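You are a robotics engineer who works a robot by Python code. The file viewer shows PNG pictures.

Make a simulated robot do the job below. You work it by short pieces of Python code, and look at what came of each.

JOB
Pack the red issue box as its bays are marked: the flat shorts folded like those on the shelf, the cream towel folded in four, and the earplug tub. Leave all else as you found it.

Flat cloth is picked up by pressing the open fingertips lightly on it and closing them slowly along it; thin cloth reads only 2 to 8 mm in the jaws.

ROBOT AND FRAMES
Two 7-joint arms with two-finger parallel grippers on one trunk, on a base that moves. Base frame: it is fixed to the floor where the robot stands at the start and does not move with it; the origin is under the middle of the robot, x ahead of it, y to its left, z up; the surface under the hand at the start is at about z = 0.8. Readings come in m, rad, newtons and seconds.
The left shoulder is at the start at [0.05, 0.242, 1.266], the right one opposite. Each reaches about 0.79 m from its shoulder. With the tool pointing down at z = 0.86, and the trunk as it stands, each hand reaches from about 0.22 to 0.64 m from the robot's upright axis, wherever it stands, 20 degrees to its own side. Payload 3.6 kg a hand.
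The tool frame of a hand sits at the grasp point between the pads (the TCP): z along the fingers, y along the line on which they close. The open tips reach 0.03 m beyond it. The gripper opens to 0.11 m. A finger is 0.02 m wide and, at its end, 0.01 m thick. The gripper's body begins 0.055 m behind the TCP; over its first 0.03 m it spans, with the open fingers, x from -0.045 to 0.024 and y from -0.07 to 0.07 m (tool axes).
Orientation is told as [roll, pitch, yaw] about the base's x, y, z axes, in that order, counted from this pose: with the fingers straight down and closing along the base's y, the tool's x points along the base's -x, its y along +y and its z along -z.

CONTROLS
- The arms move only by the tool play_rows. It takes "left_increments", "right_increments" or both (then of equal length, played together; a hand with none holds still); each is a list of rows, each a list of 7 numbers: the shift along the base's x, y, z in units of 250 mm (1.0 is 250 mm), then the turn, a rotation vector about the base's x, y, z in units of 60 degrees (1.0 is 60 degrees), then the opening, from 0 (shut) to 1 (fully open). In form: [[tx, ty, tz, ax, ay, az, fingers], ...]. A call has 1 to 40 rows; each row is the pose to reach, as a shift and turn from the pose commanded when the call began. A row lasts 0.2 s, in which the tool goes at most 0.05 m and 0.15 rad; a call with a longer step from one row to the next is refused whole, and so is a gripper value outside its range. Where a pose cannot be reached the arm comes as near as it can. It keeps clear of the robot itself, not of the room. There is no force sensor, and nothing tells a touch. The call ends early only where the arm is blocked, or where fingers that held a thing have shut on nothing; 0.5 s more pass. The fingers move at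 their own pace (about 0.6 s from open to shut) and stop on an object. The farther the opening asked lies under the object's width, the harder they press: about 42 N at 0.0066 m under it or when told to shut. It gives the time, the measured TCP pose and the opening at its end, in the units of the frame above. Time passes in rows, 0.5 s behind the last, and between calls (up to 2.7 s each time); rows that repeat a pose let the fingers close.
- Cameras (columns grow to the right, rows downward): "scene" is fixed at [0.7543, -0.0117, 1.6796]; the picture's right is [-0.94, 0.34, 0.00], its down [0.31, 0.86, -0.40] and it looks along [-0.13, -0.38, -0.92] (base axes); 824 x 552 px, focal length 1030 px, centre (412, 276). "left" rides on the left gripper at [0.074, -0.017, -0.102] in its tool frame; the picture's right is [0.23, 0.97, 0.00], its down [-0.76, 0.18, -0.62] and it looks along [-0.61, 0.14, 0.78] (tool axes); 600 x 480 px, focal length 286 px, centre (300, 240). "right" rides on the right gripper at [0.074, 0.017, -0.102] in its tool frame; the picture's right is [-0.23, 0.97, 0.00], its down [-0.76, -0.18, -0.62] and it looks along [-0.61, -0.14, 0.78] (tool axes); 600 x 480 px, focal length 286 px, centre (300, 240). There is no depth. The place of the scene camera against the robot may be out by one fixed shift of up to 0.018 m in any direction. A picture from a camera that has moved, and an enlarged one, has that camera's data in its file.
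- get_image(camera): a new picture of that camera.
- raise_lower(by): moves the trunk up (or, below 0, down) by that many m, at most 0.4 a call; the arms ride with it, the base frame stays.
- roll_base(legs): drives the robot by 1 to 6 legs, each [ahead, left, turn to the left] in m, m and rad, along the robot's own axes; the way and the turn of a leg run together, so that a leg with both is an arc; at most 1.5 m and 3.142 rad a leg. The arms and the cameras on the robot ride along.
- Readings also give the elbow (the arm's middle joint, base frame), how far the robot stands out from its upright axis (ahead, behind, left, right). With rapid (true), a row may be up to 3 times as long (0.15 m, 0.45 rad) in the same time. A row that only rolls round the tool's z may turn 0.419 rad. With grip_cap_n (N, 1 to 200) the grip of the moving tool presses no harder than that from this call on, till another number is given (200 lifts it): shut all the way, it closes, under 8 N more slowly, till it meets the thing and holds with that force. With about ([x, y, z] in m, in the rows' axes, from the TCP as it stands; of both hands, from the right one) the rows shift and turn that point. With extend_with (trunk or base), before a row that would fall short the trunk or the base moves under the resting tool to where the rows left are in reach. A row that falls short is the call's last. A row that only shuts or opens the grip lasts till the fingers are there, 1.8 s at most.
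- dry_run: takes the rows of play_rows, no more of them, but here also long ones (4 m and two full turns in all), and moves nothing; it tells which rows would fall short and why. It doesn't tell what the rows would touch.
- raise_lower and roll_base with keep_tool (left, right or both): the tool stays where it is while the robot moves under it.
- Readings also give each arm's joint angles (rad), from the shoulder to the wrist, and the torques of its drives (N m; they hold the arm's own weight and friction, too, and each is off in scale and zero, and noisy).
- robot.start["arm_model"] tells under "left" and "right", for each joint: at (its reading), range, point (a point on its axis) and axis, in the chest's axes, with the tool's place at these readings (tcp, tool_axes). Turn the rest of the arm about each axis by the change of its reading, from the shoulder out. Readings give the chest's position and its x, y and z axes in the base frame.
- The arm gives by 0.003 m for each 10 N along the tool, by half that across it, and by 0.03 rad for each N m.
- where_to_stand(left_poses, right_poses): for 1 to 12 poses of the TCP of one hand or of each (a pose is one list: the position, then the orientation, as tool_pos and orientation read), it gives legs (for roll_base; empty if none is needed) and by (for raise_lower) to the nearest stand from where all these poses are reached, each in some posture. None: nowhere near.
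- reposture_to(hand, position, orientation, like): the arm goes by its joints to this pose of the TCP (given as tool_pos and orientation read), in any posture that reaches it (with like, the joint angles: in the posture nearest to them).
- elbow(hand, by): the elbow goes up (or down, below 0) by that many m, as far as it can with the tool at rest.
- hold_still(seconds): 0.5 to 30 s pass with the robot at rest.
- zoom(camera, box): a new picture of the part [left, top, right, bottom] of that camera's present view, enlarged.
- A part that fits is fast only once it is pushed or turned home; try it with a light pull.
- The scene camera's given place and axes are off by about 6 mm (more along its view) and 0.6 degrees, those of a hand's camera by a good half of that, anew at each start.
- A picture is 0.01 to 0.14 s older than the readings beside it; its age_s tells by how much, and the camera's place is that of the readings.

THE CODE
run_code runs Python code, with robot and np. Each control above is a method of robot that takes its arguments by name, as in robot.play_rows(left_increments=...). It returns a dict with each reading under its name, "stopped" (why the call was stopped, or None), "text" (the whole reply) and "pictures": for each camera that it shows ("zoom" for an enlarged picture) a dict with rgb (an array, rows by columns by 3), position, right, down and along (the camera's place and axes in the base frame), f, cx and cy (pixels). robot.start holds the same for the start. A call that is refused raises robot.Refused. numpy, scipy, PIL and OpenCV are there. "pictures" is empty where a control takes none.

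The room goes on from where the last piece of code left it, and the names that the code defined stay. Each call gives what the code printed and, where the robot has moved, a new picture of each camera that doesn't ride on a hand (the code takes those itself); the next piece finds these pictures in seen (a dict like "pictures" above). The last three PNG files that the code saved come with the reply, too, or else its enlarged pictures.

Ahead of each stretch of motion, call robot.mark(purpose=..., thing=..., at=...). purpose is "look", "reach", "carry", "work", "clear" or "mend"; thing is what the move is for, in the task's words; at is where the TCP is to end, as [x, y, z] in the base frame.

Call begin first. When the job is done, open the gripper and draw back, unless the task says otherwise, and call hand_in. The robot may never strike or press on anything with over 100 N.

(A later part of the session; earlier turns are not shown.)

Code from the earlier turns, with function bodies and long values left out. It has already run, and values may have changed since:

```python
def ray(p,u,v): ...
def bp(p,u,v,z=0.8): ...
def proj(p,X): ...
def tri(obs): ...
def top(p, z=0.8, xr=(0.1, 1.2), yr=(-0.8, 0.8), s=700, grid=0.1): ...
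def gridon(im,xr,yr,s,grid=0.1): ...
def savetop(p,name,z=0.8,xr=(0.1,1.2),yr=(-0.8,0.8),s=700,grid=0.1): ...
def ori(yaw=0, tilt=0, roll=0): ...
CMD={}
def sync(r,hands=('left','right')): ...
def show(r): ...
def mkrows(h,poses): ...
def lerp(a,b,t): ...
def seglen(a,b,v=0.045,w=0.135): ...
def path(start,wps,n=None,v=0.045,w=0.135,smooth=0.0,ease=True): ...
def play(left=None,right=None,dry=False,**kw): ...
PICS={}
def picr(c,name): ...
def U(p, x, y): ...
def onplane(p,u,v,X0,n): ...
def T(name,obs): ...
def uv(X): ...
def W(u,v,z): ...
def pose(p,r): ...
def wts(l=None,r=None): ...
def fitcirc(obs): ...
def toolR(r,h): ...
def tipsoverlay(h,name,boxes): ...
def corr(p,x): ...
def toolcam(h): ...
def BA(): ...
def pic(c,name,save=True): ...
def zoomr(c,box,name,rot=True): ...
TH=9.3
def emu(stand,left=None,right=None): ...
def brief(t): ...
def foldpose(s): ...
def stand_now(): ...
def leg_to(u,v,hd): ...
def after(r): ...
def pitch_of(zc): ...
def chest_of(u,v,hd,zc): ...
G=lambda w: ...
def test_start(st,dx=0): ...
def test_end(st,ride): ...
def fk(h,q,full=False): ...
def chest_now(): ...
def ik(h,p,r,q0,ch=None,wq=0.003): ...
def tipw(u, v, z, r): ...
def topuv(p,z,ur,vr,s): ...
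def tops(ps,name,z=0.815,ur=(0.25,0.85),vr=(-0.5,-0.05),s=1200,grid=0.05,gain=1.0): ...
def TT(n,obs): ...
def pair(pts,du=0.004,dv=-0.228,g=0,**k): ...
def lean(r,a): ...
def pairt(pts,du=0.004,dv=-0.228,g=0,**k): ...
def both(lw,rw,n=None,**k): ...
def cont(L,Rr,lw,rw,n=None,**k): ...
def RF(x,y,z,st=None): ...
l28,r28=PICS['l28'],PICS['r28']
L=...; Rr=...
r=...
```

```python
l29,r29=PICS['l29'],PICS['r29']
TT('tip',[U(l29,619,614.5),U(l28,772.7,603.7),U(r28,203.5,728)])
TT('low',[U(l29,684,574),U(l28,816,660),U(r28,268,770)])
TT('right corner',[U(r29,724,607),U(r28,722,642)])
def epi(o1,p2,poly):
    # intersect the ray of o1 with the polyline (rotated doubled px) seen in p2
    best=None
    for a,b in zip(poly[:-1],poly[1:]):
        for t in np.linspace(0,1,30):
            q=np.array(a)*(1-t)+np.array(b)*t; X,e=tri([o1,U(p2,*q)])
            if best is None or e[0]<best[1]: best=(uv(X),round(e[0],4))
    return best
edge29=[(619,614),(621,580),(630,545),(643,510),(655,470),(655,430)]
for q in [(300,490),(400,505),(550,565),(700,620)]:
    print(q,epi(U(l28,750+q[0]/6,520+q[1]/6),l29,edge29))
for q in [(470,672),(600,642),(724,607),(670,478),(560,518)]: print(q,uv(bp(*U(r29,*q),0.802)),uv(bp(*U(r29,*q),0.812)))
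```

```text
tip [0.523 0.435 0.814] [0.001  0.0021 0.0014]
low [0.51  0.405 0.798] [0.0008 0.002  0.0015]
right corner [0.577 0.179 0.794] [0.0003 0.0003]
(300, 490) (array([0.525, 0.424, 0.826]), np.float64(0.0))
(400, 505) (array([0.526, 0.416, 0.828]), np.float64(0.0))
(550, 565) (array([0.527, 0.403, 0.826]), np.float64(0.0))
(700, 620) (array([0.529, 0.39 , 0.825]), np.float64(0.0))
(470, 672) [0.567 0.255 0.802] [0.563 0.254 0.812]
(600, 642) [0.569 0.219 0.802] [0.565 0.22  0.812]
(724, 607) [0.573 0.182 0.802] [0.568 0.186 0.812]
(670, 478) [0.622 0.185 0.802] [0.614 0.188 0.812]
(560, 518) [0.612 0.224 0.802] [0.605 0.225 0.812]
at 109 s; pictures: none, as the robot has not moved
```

```python
robot.mark(purpose='reach',thing='the cream towel',at=list(map(float,W(0.584,0.216,0.828))))
L,Rr=both([[W(0.529,0.424,0.855),ori(TH-87),G(0.04)],[W(0.529,0.424,0.838),ori(TH-87),G(0.04)]],[[W(0.584,0.216,0.845),ori(TH+3),G(0.044)],[W(0.584,0.216,0.8275),ori(TH+3),G(0.044)]],v=0.012)
r=play(L,Rr)
picr('left','l30');picr('right','r30')
```

```text
stopped: None clock 111.1
  left [0.4531, 0.5049, 0.8386] [  0.    0.  -77.7] w 0.0402 cmd [0.4535 0.5039 0.838 ] elb [0.2009, 0.6251, 1.1041] q [1.323, 0.333, -1.585, 1.244, 1.749, -1.593, -0.342]
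  right [0.5409, 0.3077, 0.8335] [ 0.  -0.1 12.2] w 0.044 cmd [0.5414 0.3075 0.8275] elb [0.4429, 0.043, 1.0861] q [1.246, 0.326, -1.463, 1.22, 1.686, -1.667, 1.604]
  base [0.0066, 0.1958, 0.407] chest [0.0465, 0.2134, 1.217] [-0.33, 0.433]
at 111 s; pictures: scene, l30.png, r30.png
```

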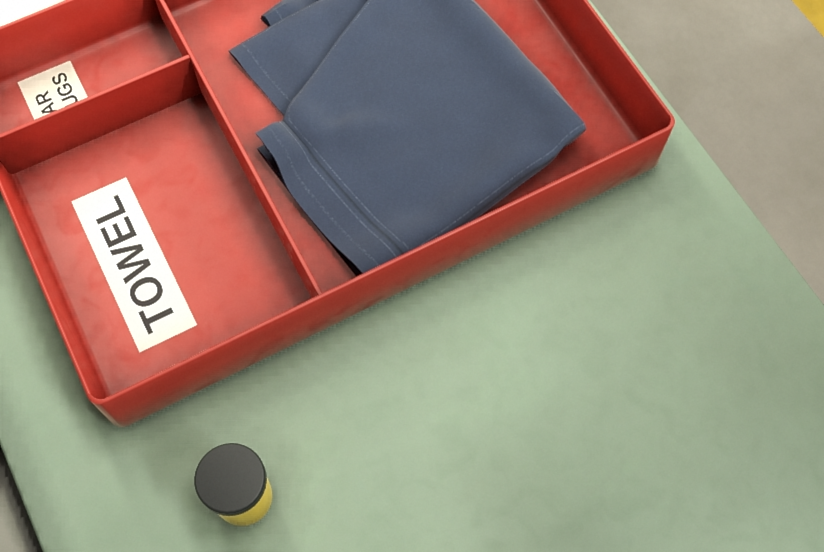

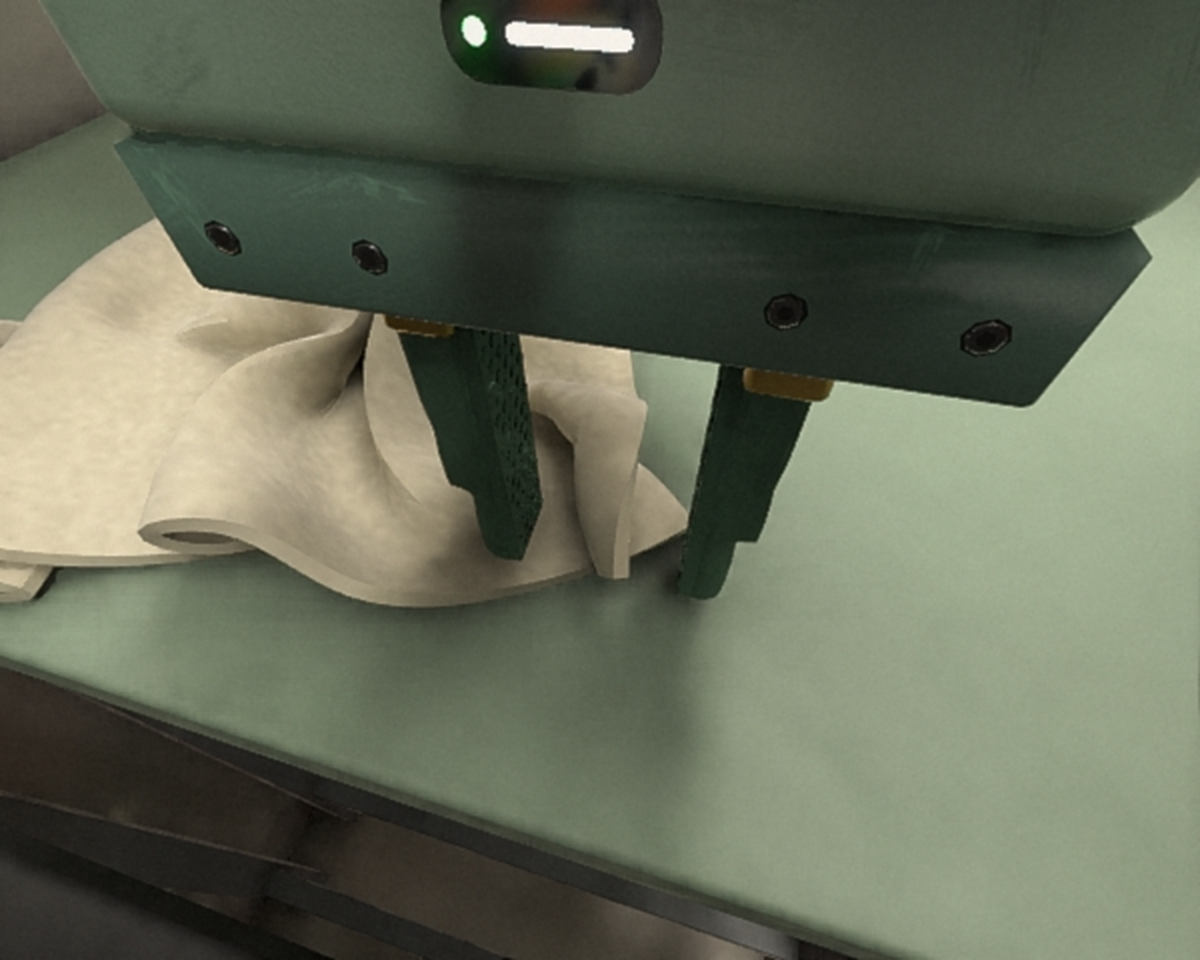

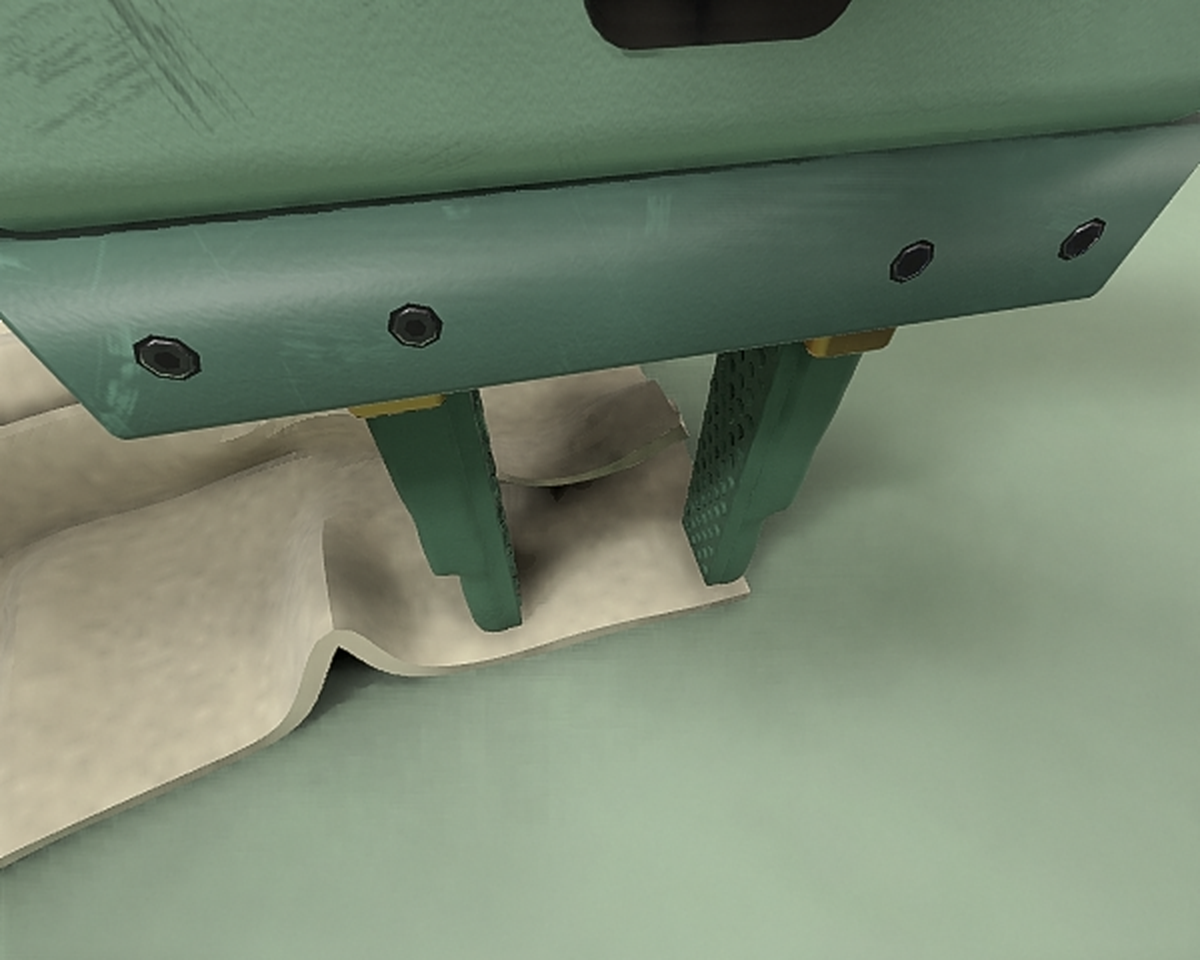

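```python
robot.mark(purpose='work',thing='the cream towel',at=list(map(float,W(0.584,0.216,0.83))))
L=path(CMD['left'],[[W(0.529,0.421,0.838),ori(TH-87),0]],n=8,ease=False); Rr=path(CMD['right'],[[W(0.584,0.216,0.830),ori(TH+3),0]],n=8,ease=False)
r=play(L+L[-1:],Rr+Rr[-1:])
picr('left','l31');picr('right','r31')
```

```text
stopped: None clock 119.3
  left [0.4539, 0.5025, 0.8384] [  0.1   0.  -77.7] w 0.0029 cmd [0.454 0.501 0.838] elb [0.2008, 0.6229, 1.104] q [1.321, 0.33, -1.585, 1.248, 1.745, -1.592, -0.337]
  right [0.541, 0.3082, 0.8339] [ 0.1 -0.1 12.2] w 0.0061 cmd [0.5414 0.3075 0.83  ] elb [0.4439, 0.042, 1.086] q [1.246, 0.326, -1.463, 1.223, 1.686, -1.667, 1.606]
  base [0.0066, 0.1958, 0.407] chest [0.0475, 0.214, 1.2168] [-0.33, 0.433]
at 119 s; pictures: scene, l31.png, r31.png
```

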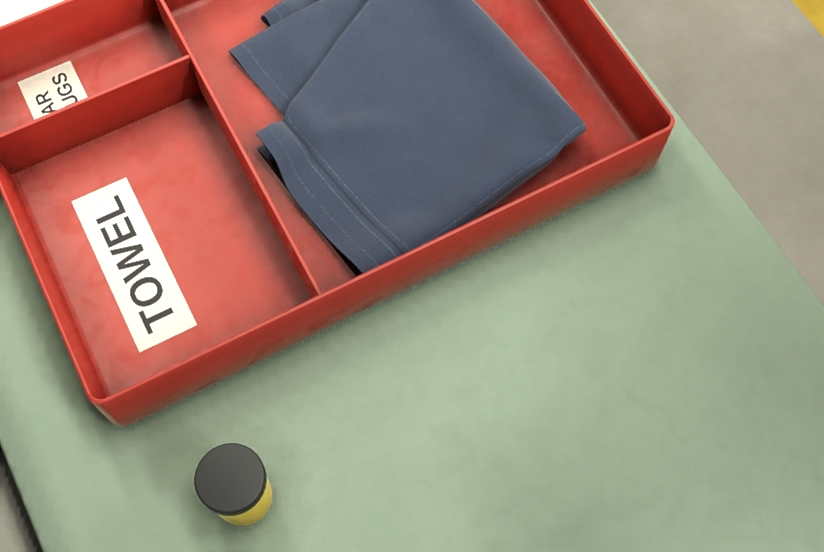

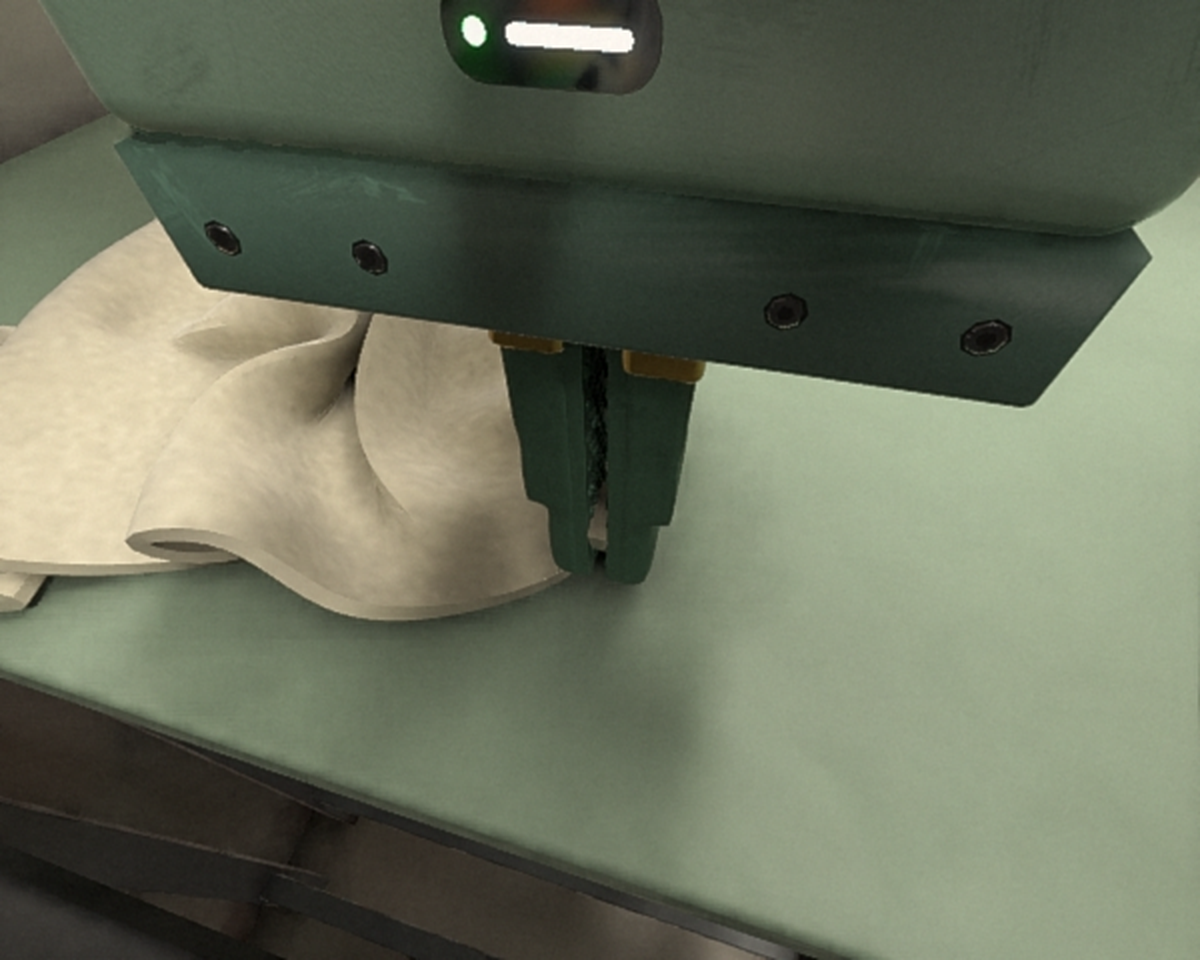

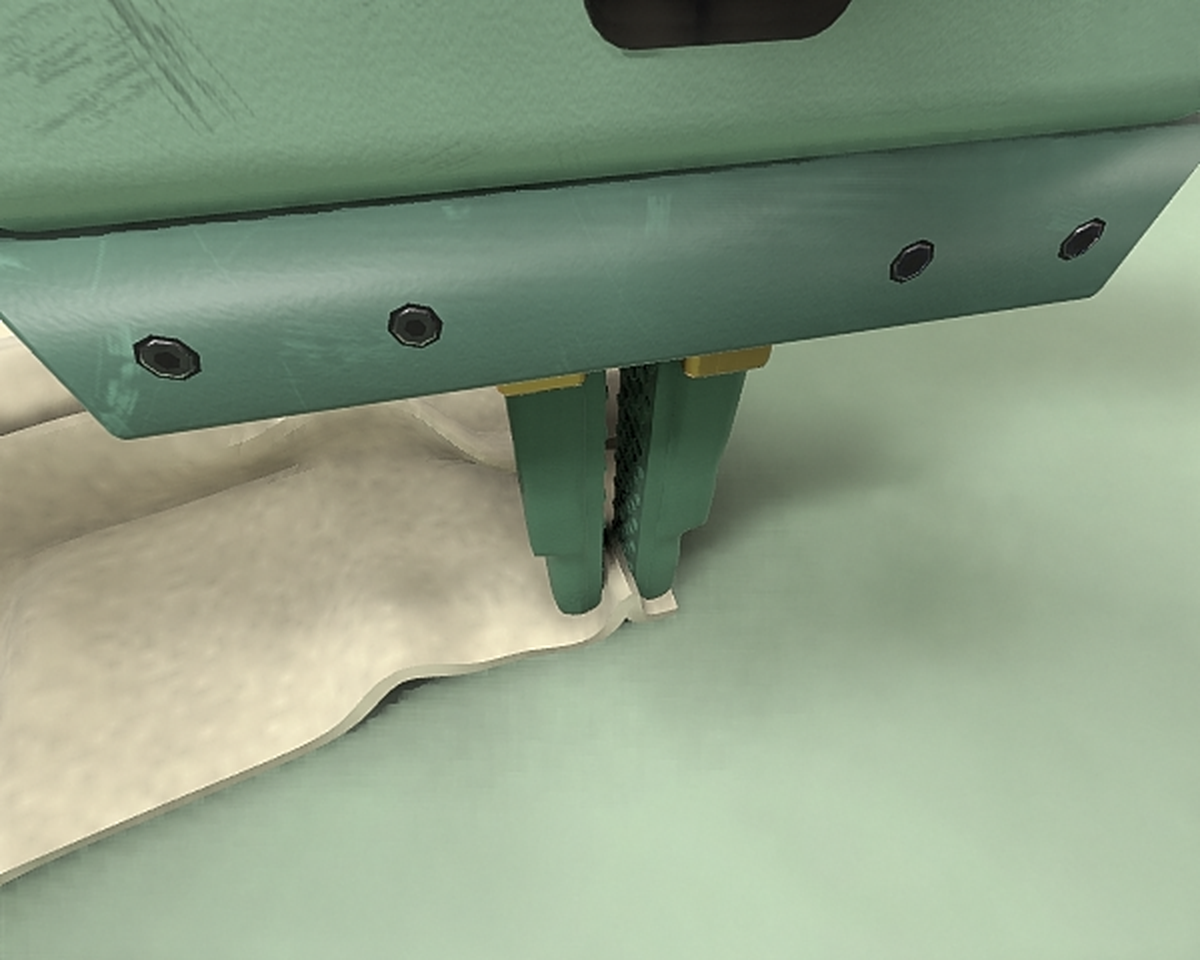

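```python
dL=CMD['left'][0]-CMD['right'][0]; dL[2]=0
def tw(pts,d=dL,ol=ori(TH-80),orr=ori(TH+12),dz=0.0,g=0,**k):
    return both([[W(u,v,z+dz)+d/2,ol,g] for u,v,z in pts],[[W(u,v,z)-d/2,orr,g] for u,v,z in pts],**k)
L,Rr=tw([(0.535,0.31,0.855),(0.475,0.28,0.91),(0.45,0.23,1.05),(0.45,0.21,1.16)],dz=0.003,v=0.028,smooth=1.2)
r=play(L,Rr,dry=True)
if 'every row' in r['text']:
    robot.mark(purpose='work',thing='the cream towel',at=list(map(float,Rr[-1][0])))
    r=play(L,Rr)
    picr('left','l32');picr('right','r32')
```

```text
every row is in reach
stopped: None clock 123.9
  left [0.3665, 0.3768, 1.1629] [  0.    0.2 -70.9] w 0.0029 cmd [0.3664 0.3767 1.163 ] elb [0.2049, 0.6151, 1.331] q [2.086, 0.302, -1.569, 1.772, 2.608, -1.972, 0.482]
  right [0.4536, 0.1831, 1.1603] [ 0.1 -0.1 21.4] w 0.0054 cmd [0.4539 0.1833 1.16  ] elb [0.4483, -0.1, 1.2901] q [2.011, 0.808, -1.491, 2.014, 2.669, -2.178, 2.042]
  base [0.0066, 0.1958, 0.407] chest [0.0482, 0.214, 1.2159] [-0.33, 0.433]
at 124 s; pictures: scene, l32.png, r32.png
```

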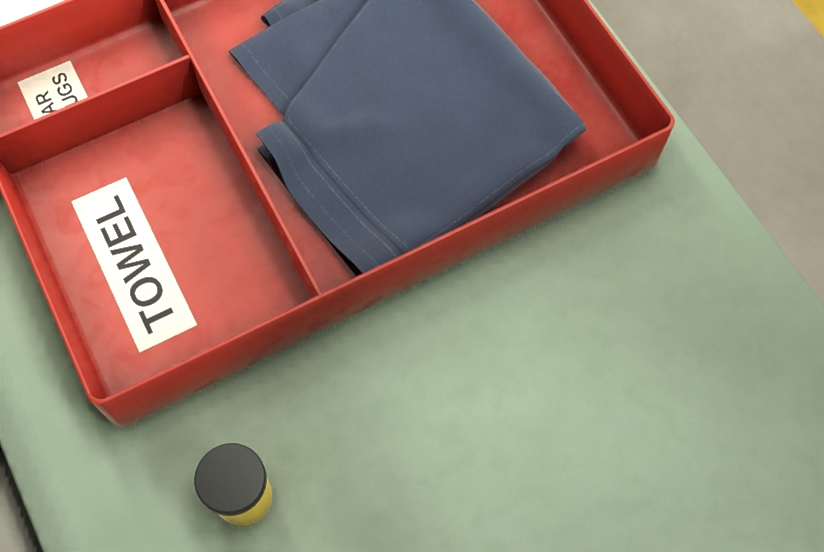

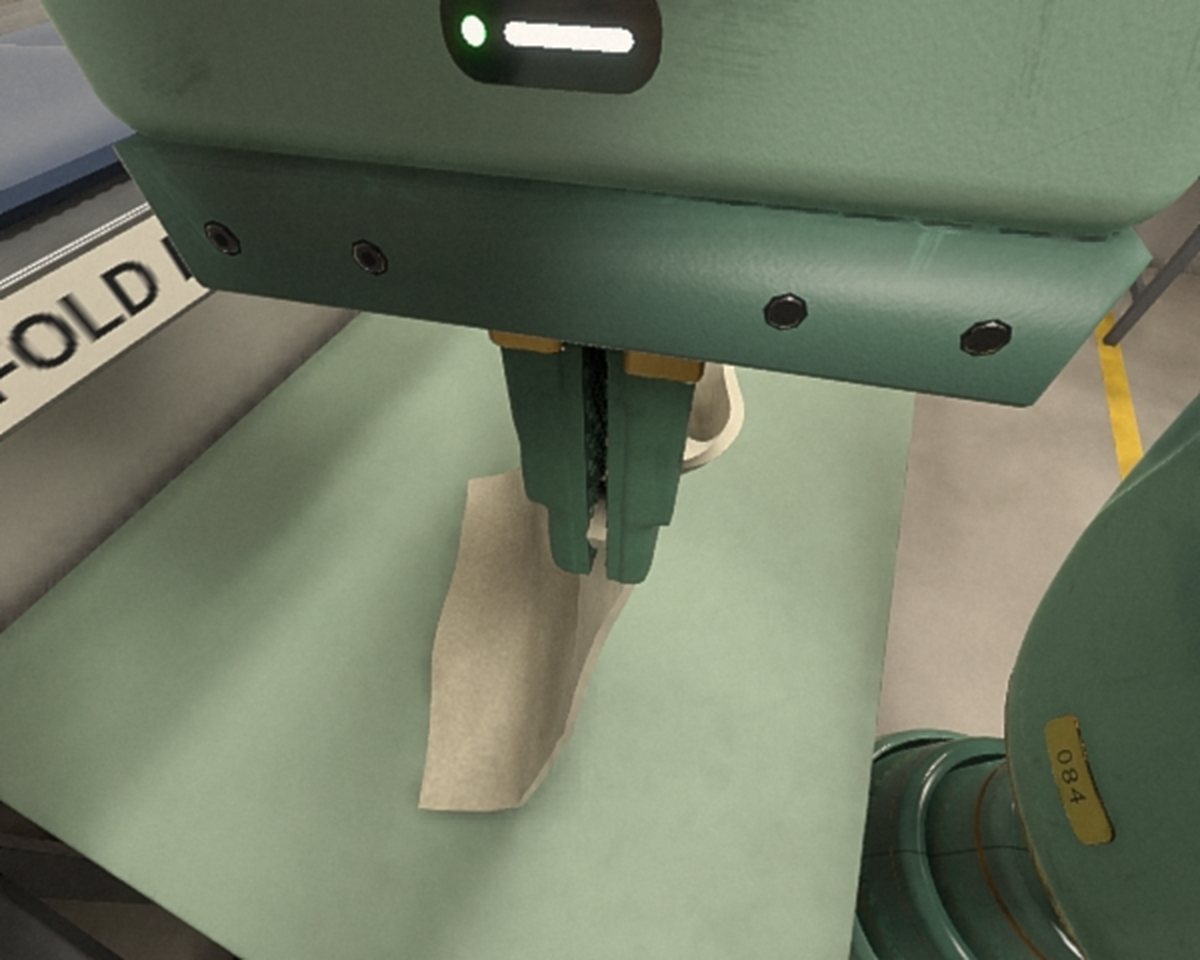

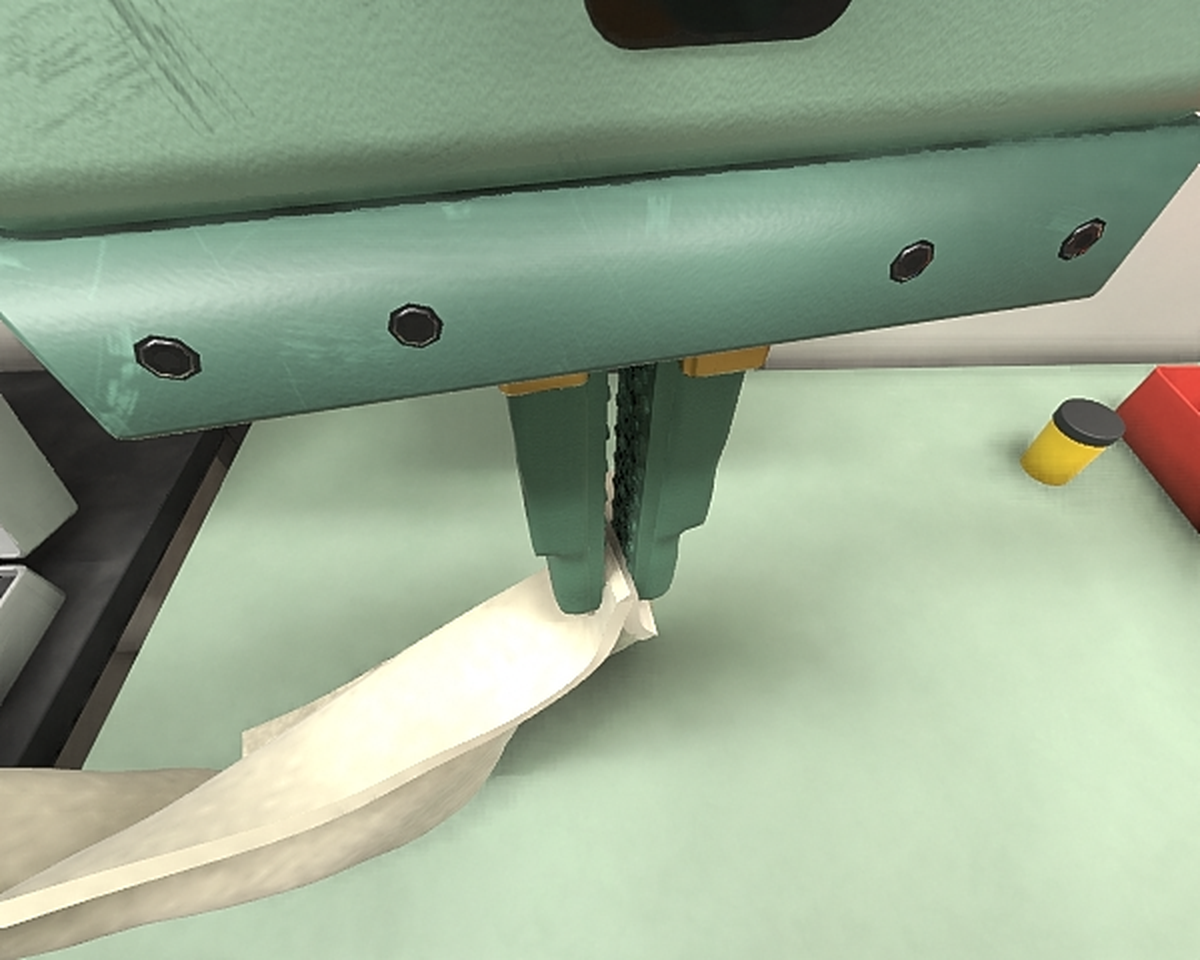

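```python
l32,r32=PICS['l32'],PICS['r32']
a=bp(*U(l32,419,808),0.801);b=bp(*U(l32,468,480),0.802);c=bp(*U(l32,520,807),0.803)
print(uv(a),uv(b),np.linalg.norm(a-b),uv(c),uv(bp(*U(r32,243,731),0.802)))
print('L',uv(CMD['left'][0]),'R',uv(CMD['right'][0]))
zoomr('left',[380,330,830,830],'z1')
```

```text
[0.54  0.375 0.801] [0.663 0.106 0.802] 0.2962696433671922 [0.474 0.347 0.803] [0.536 0.374 0.802]
L [0.422 0.312 1.163] R [0.478 0.108 1.16 ]
at 124 s; pictures: z1.png
```

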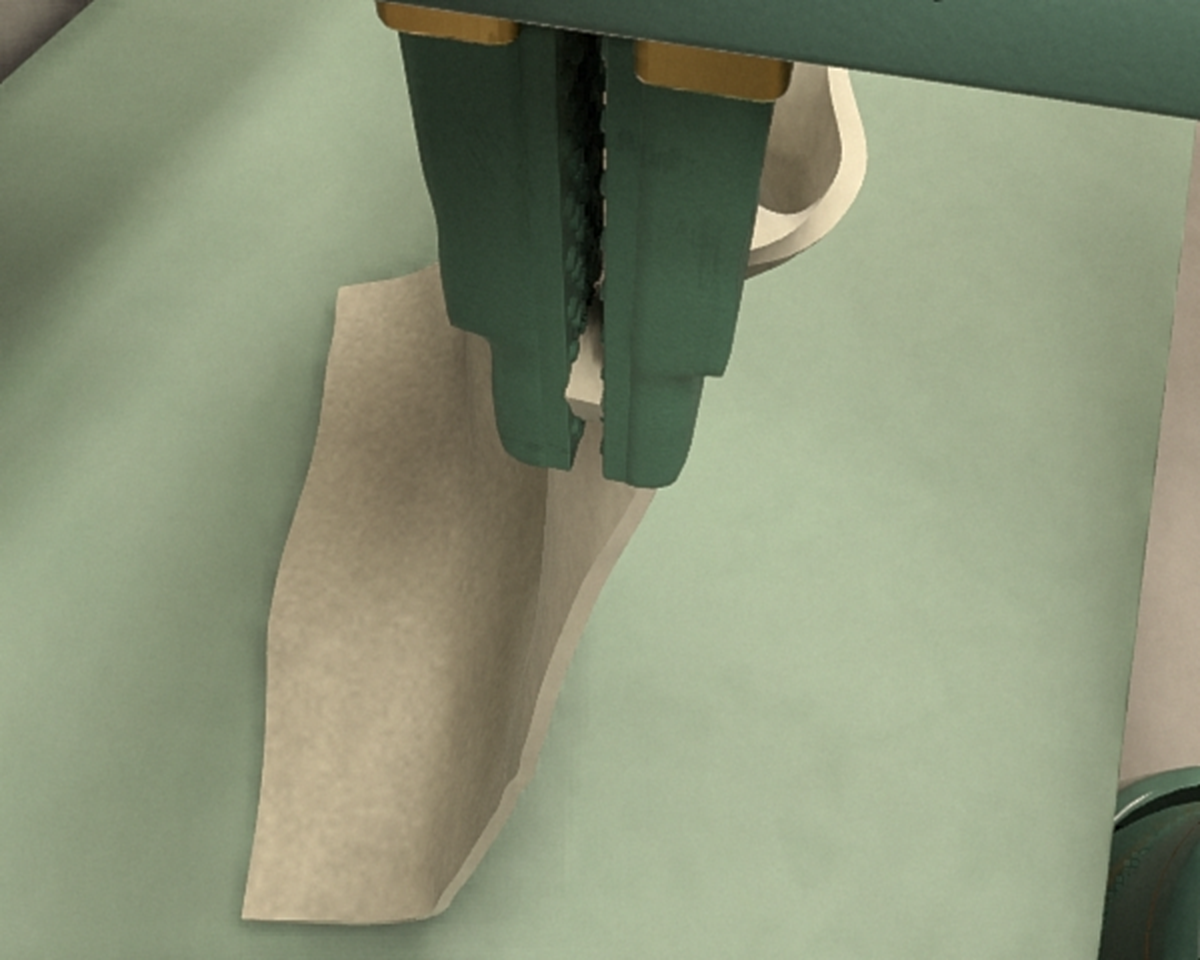

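```python
st=(0.0,-0.25,0,1.367)
def pitch_of(zc): return max(0.0,0.085+0.89*(1.2675-zc))
pts=[(0.40,1.31,0),(0.33,1.28,0),(0.40,1.22,0),(0.57,1.06,15),(0.35,0.84,0)]
A=[[W(u,-0.25+0.135,z),lean(ori(TH-90),a),0] for u,z,a in pts];B=[[W(u,-0.25-0.095,z),lean(ori(TH),a),0] for u,z,a in pts]
print(brief(emu(st,A,B)))
robot.mark(purpose='carry',thing='the cream towel',at=list(map(float,W(0.40,-0.345,1.31))))
after(robot.raise_lower(by=0.145))
after(robot.roll_base(legs=[leg_to(0.0,-0.25,0)]))
picr('left','l33');picr('right','r33')
```

```text
OK
stopped: None clock 126.6
  left [0.3666, 0.3767, 1.3073] [  0.1   0.  -70.6] w 0.0029 cmd [0.3666 0.3767 1.3073] elb [0.175, 0.5949, 1.4921] q [2.054, 0.278, -1.682, 1.662, 2.597, -1.88, 0.318]
  right [0.454, 0.1835, 1.3042] [ 0.1  0.  21.3] w 0.0054 cmd [0.454  0.1835 1.3042] elb [0.4059, -0.1029, 1.4869] q [2.168, 0.744, -1.845, 1.897, 2.595, -1.888, 1.733]
  base [0.0066, 0.1958, 0.407] chest [0.0201, 0.2019, 1.3622] [-0.475, 0.288]
  stand [ 0.0382  0.1922 14.0194] L [0.423 0.313 1.307] R [0.478 0.108 1.304] [0.46, 0.32, 0.36, 0.5]
stopped: None clock 130.3
  left [0.4323, -0.152, 1.3083] [  0.1   0.  -84.8] w 0.0029 cmd [ 0.4323 -0.152   1.3083] elb [0.3, 0.105, 1.492] q [2.054, 0.279, -1.682, 1.662, 2.599, -1.883, 0.314]
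  right [0.4696, -0.3619, 1.305] [ 0.1 -0.1  7.2] w 0.0054 cmd [ 0.4696 -0.3619  1.305 ] elb [0.3531, -0.6281, 1.487] q [2.168, 0.747, -1.843, 1.897, 2.595, -1.89, 1.731]
  base [0.0419, -0.239, 0.158] chest [0.0534, -0.2375, 1.3623] [-0.476, 0.287]
  stand [ 0.0027 -0.2426 -0.2473] L [ 0.402 -0.22   1.308] R [ 0.405 -0.433  1.305] [0.46, 0.29, 0.36, 0.5]
at 131 s; pictures: scene, l33.png, r33.png
```

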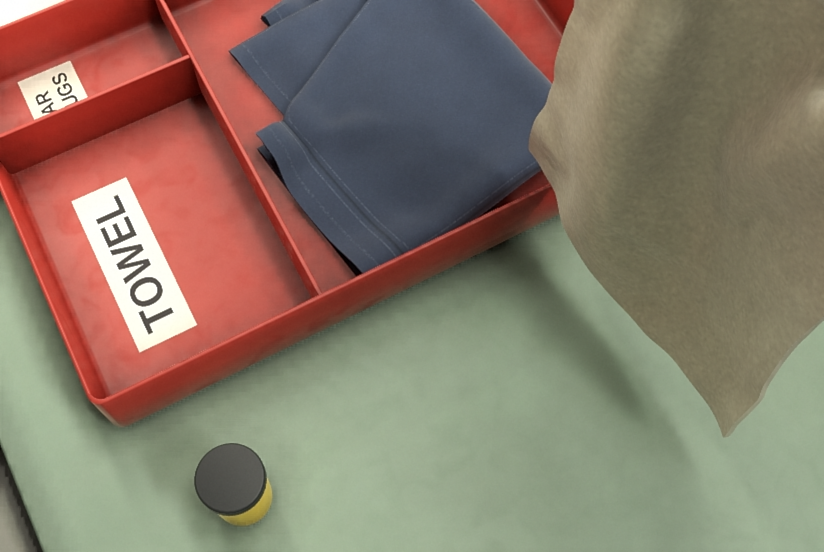

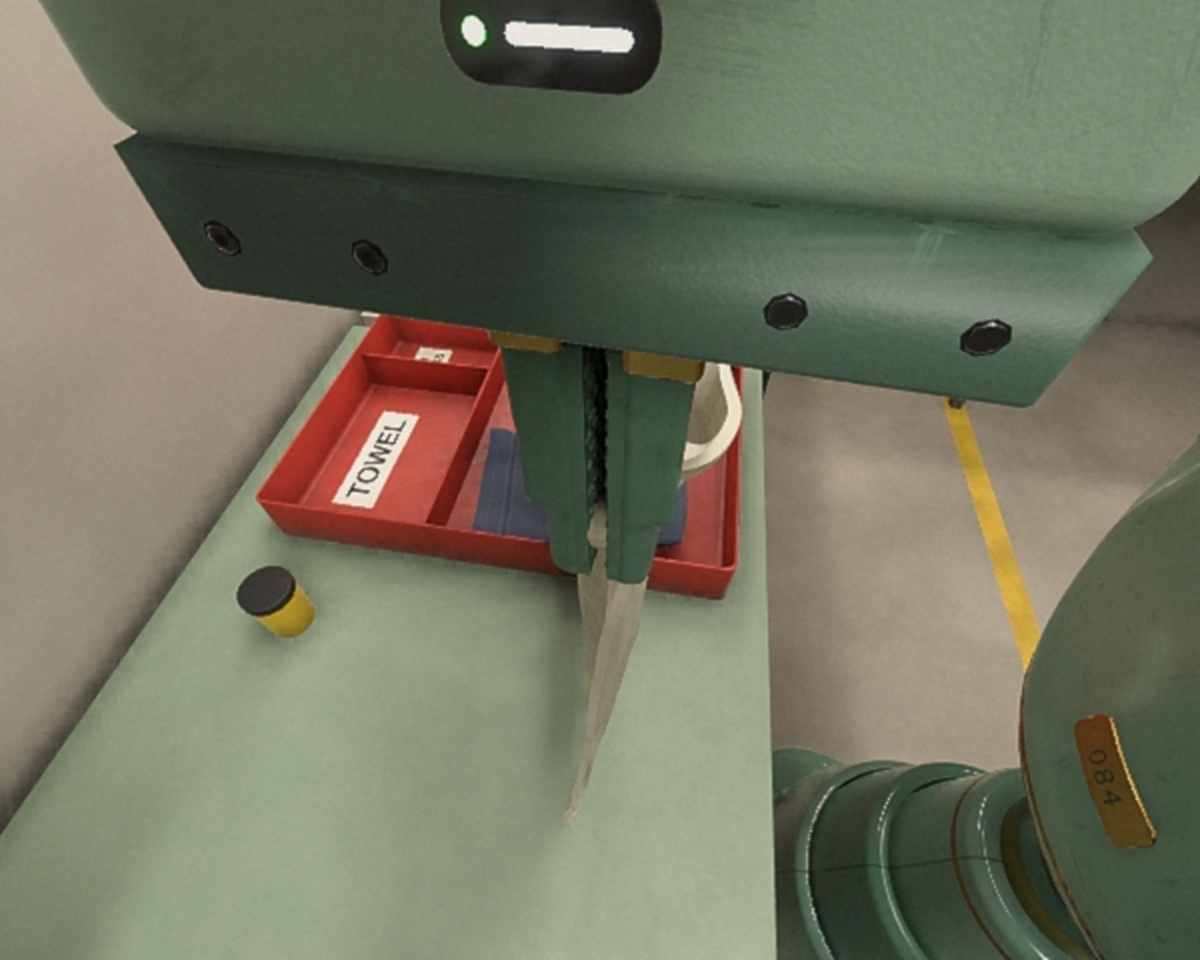

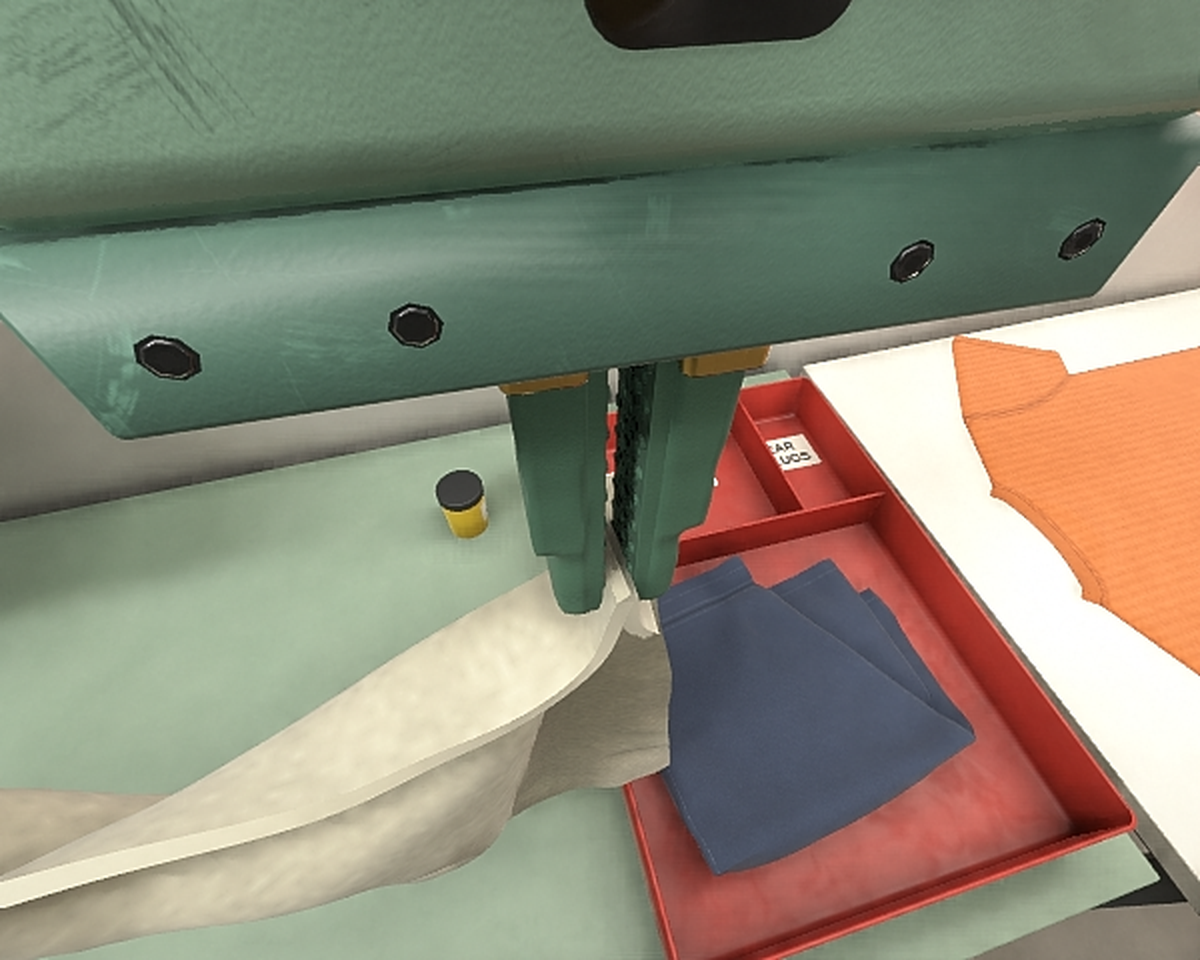

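```python
s33=pic('scene','s33',False)
TT('BL',[(s33,725,437),U(PICS['l33'],568,826)])
VC=-0.225
def tw2(pts,sp=0.228,g=0,**k):
    # fingertip midpoint u, tip z, lean; left closes along u, right along v
    l=[];rr=[]
    for u,z,a in pts:
        ol=lean(ori(TH-90),a);orr=lean(ori(TH),a)
        l.append([tipw(u,VC+sp/2,z,ol),ol,g]);rr.append([tipw(u-0.005,VC-sp/2,z+0.003,orr),orr,g])
    return both(l,rr,**k)
L,Rr=tw2([(0.325,1.268,0)],v=0.022)
r=play(L,Rr,dry=True)
if 'every row' in r['text']:
    robot.mark(purpose='carry',thing='the cream towel',at=list(map(float,Rr[-1][0])))
    r=play(L,Rr)
    picr('left','l34');picr('right','r34')
```

```text
BL [ 0.43  -0.204  0.878] [0.0004 0.0004]
every row is in reach
stopped: None clock 135.3
  left [0.339, -0.058, 1.2976] [  0.2   0.  -80.9] w 0.0029 cmd [ 0.3387 -0.057   1.298 ] elb [0.23, 0.2111, 1.4919] q [2.143, 0.679, -1.71, 2.162, 2.601, -1.829, 0.445]
  right [0.3709, -0.2831, 1.3005] [-0.1  0.1  9.3] w 0.0054 cmd [ 0.3706 -0.2828  1.301 ] elb [0.3621, -0.5701, 1.5222] q [2.234, 0.538, -1.789, 2.112, 2.609, -1.695, 1.984]
  base [0.0419, -0.2388, 0.158] chest [0.0538, -0.2386, 1.3621] [-0.476, 0.287]
at 136 s; pictures: scene, l34.png, r34.png
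```

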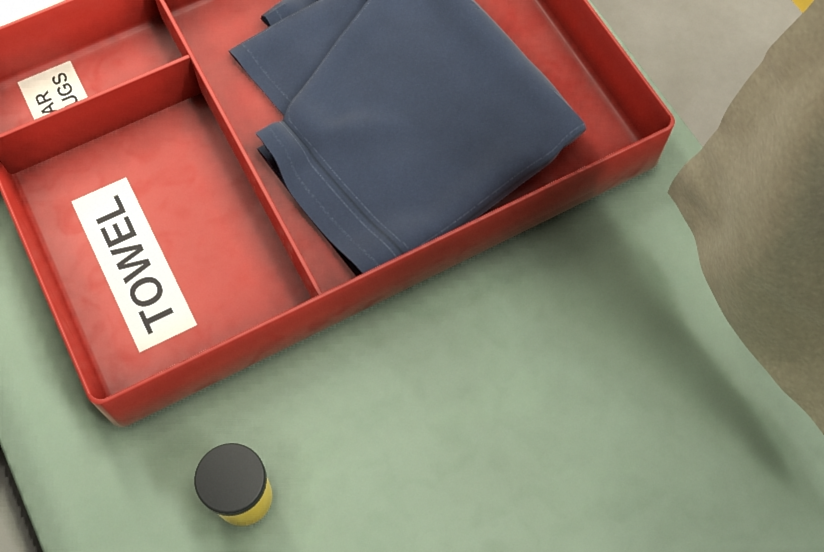

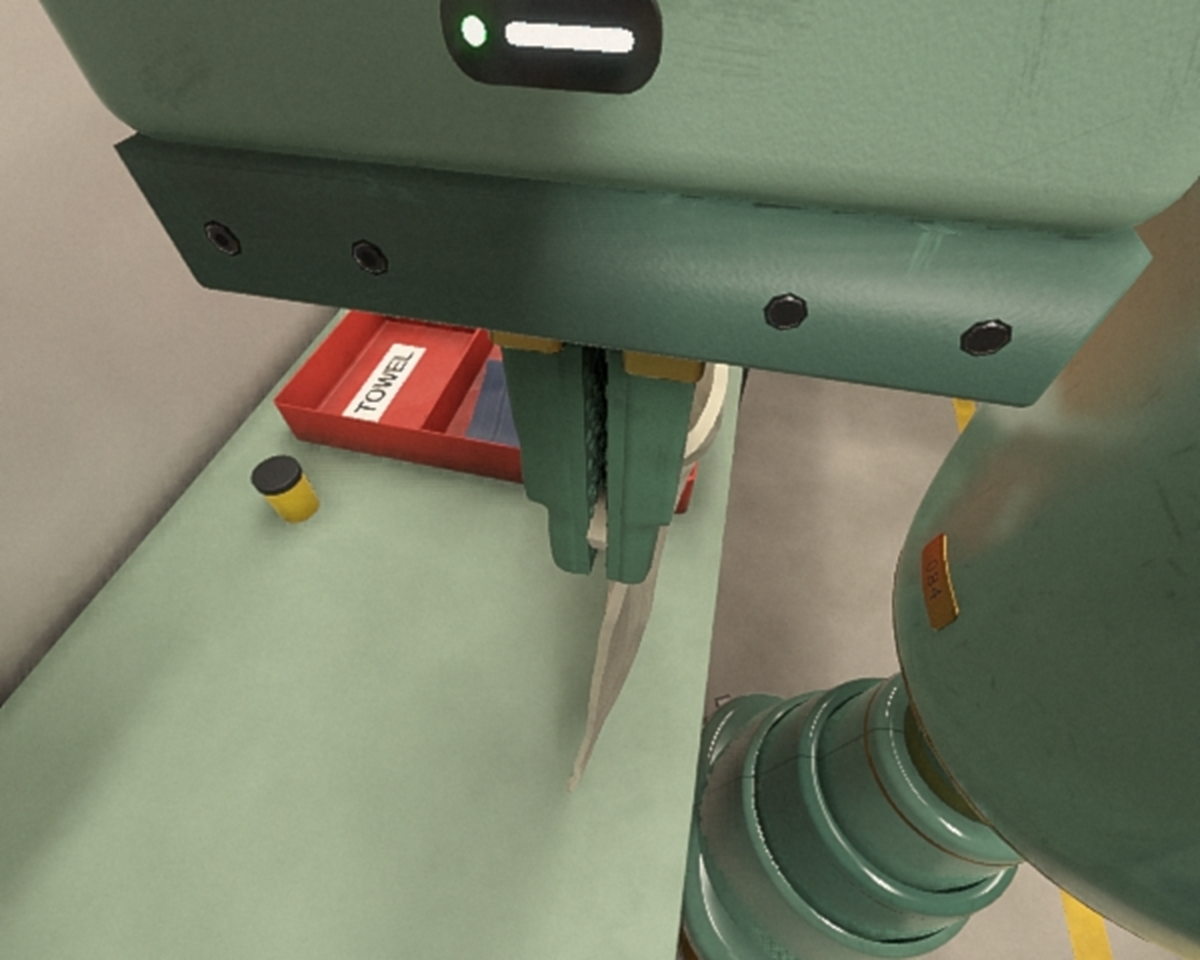

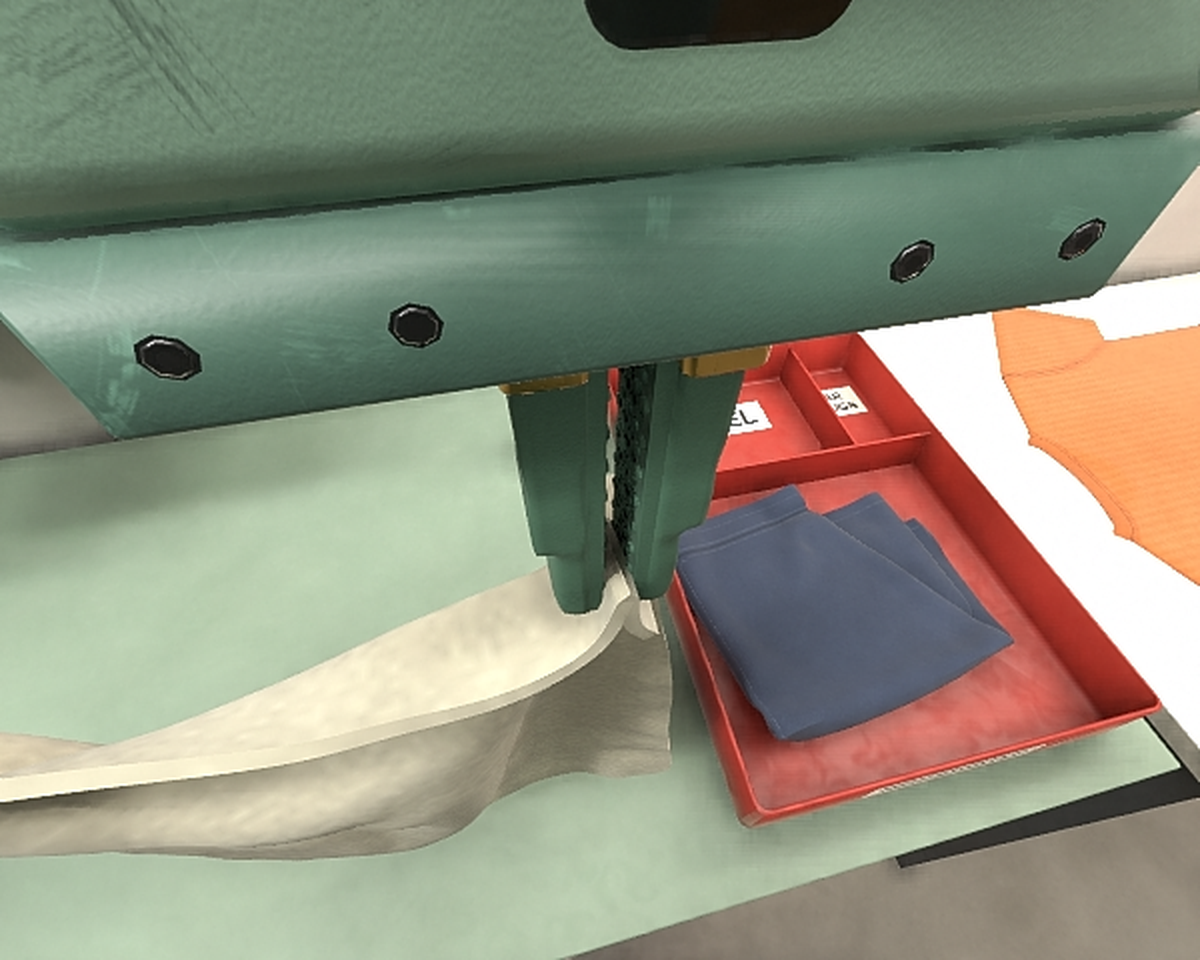

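```python
s34=pic('scene','s34',False)
X=TT('BR',[(s34,668,192),U(PICS['r34'],671,765)])
zt=min(1.268-(X[2]-0.803),1.205); zt=max(1.268-(X[2]-0.803),1.203); print('first touch at',zt)
L,Rr=tw2([(0.322,zt+0.015,0),(0.365,zt-0.012,2),(0.41,zt-0.04,4),(0.48,zt-0.10,8)],v=0.028,smooth=0.7)
r=play(L,Rr,dry=True)
if 'every row' in r['text']:
    robot.mark(purpose='work',thing='the cream towel',at=list(map(float,Rr[-1][0])))
    r=play(L,Rr)
    picr('left','l35');picr('right','r35')
```

```text
BR [ 0.348 -0.406  0.878] [0.0003 0.0003]
first touch at 1.203
every row is in reach
stopped: None clock 141.6
  left [0.4875, -0.0341, 1.1332] [  8.1   0.  -80.8] w 0.0029 cmd [ 0.4875 -0.0326  1.1327] elb [0.2872, 0.1879, 1.3691] q [1.651, 0.562, -1.754, 1.747, 1.929, -1.62, 0.12]
  right [0.5198, -0.2591, 1.1352] [ 0.  -7.7  9.2] w 0.0054 cmd [ 0.5194 -0.2585  1.1357] elb [0.417, -0.533, 1.396] q [1.752, 0.438, -1.881, 1.709, 1.976, -1.504, 1.71]
  base [0.0419, -0.2388, 0.158] chest [0.0537, -0.2382, 1.3621] [-0.476, 0.287]
at 143 s; pictures: scene, l35.png, r35.png
```

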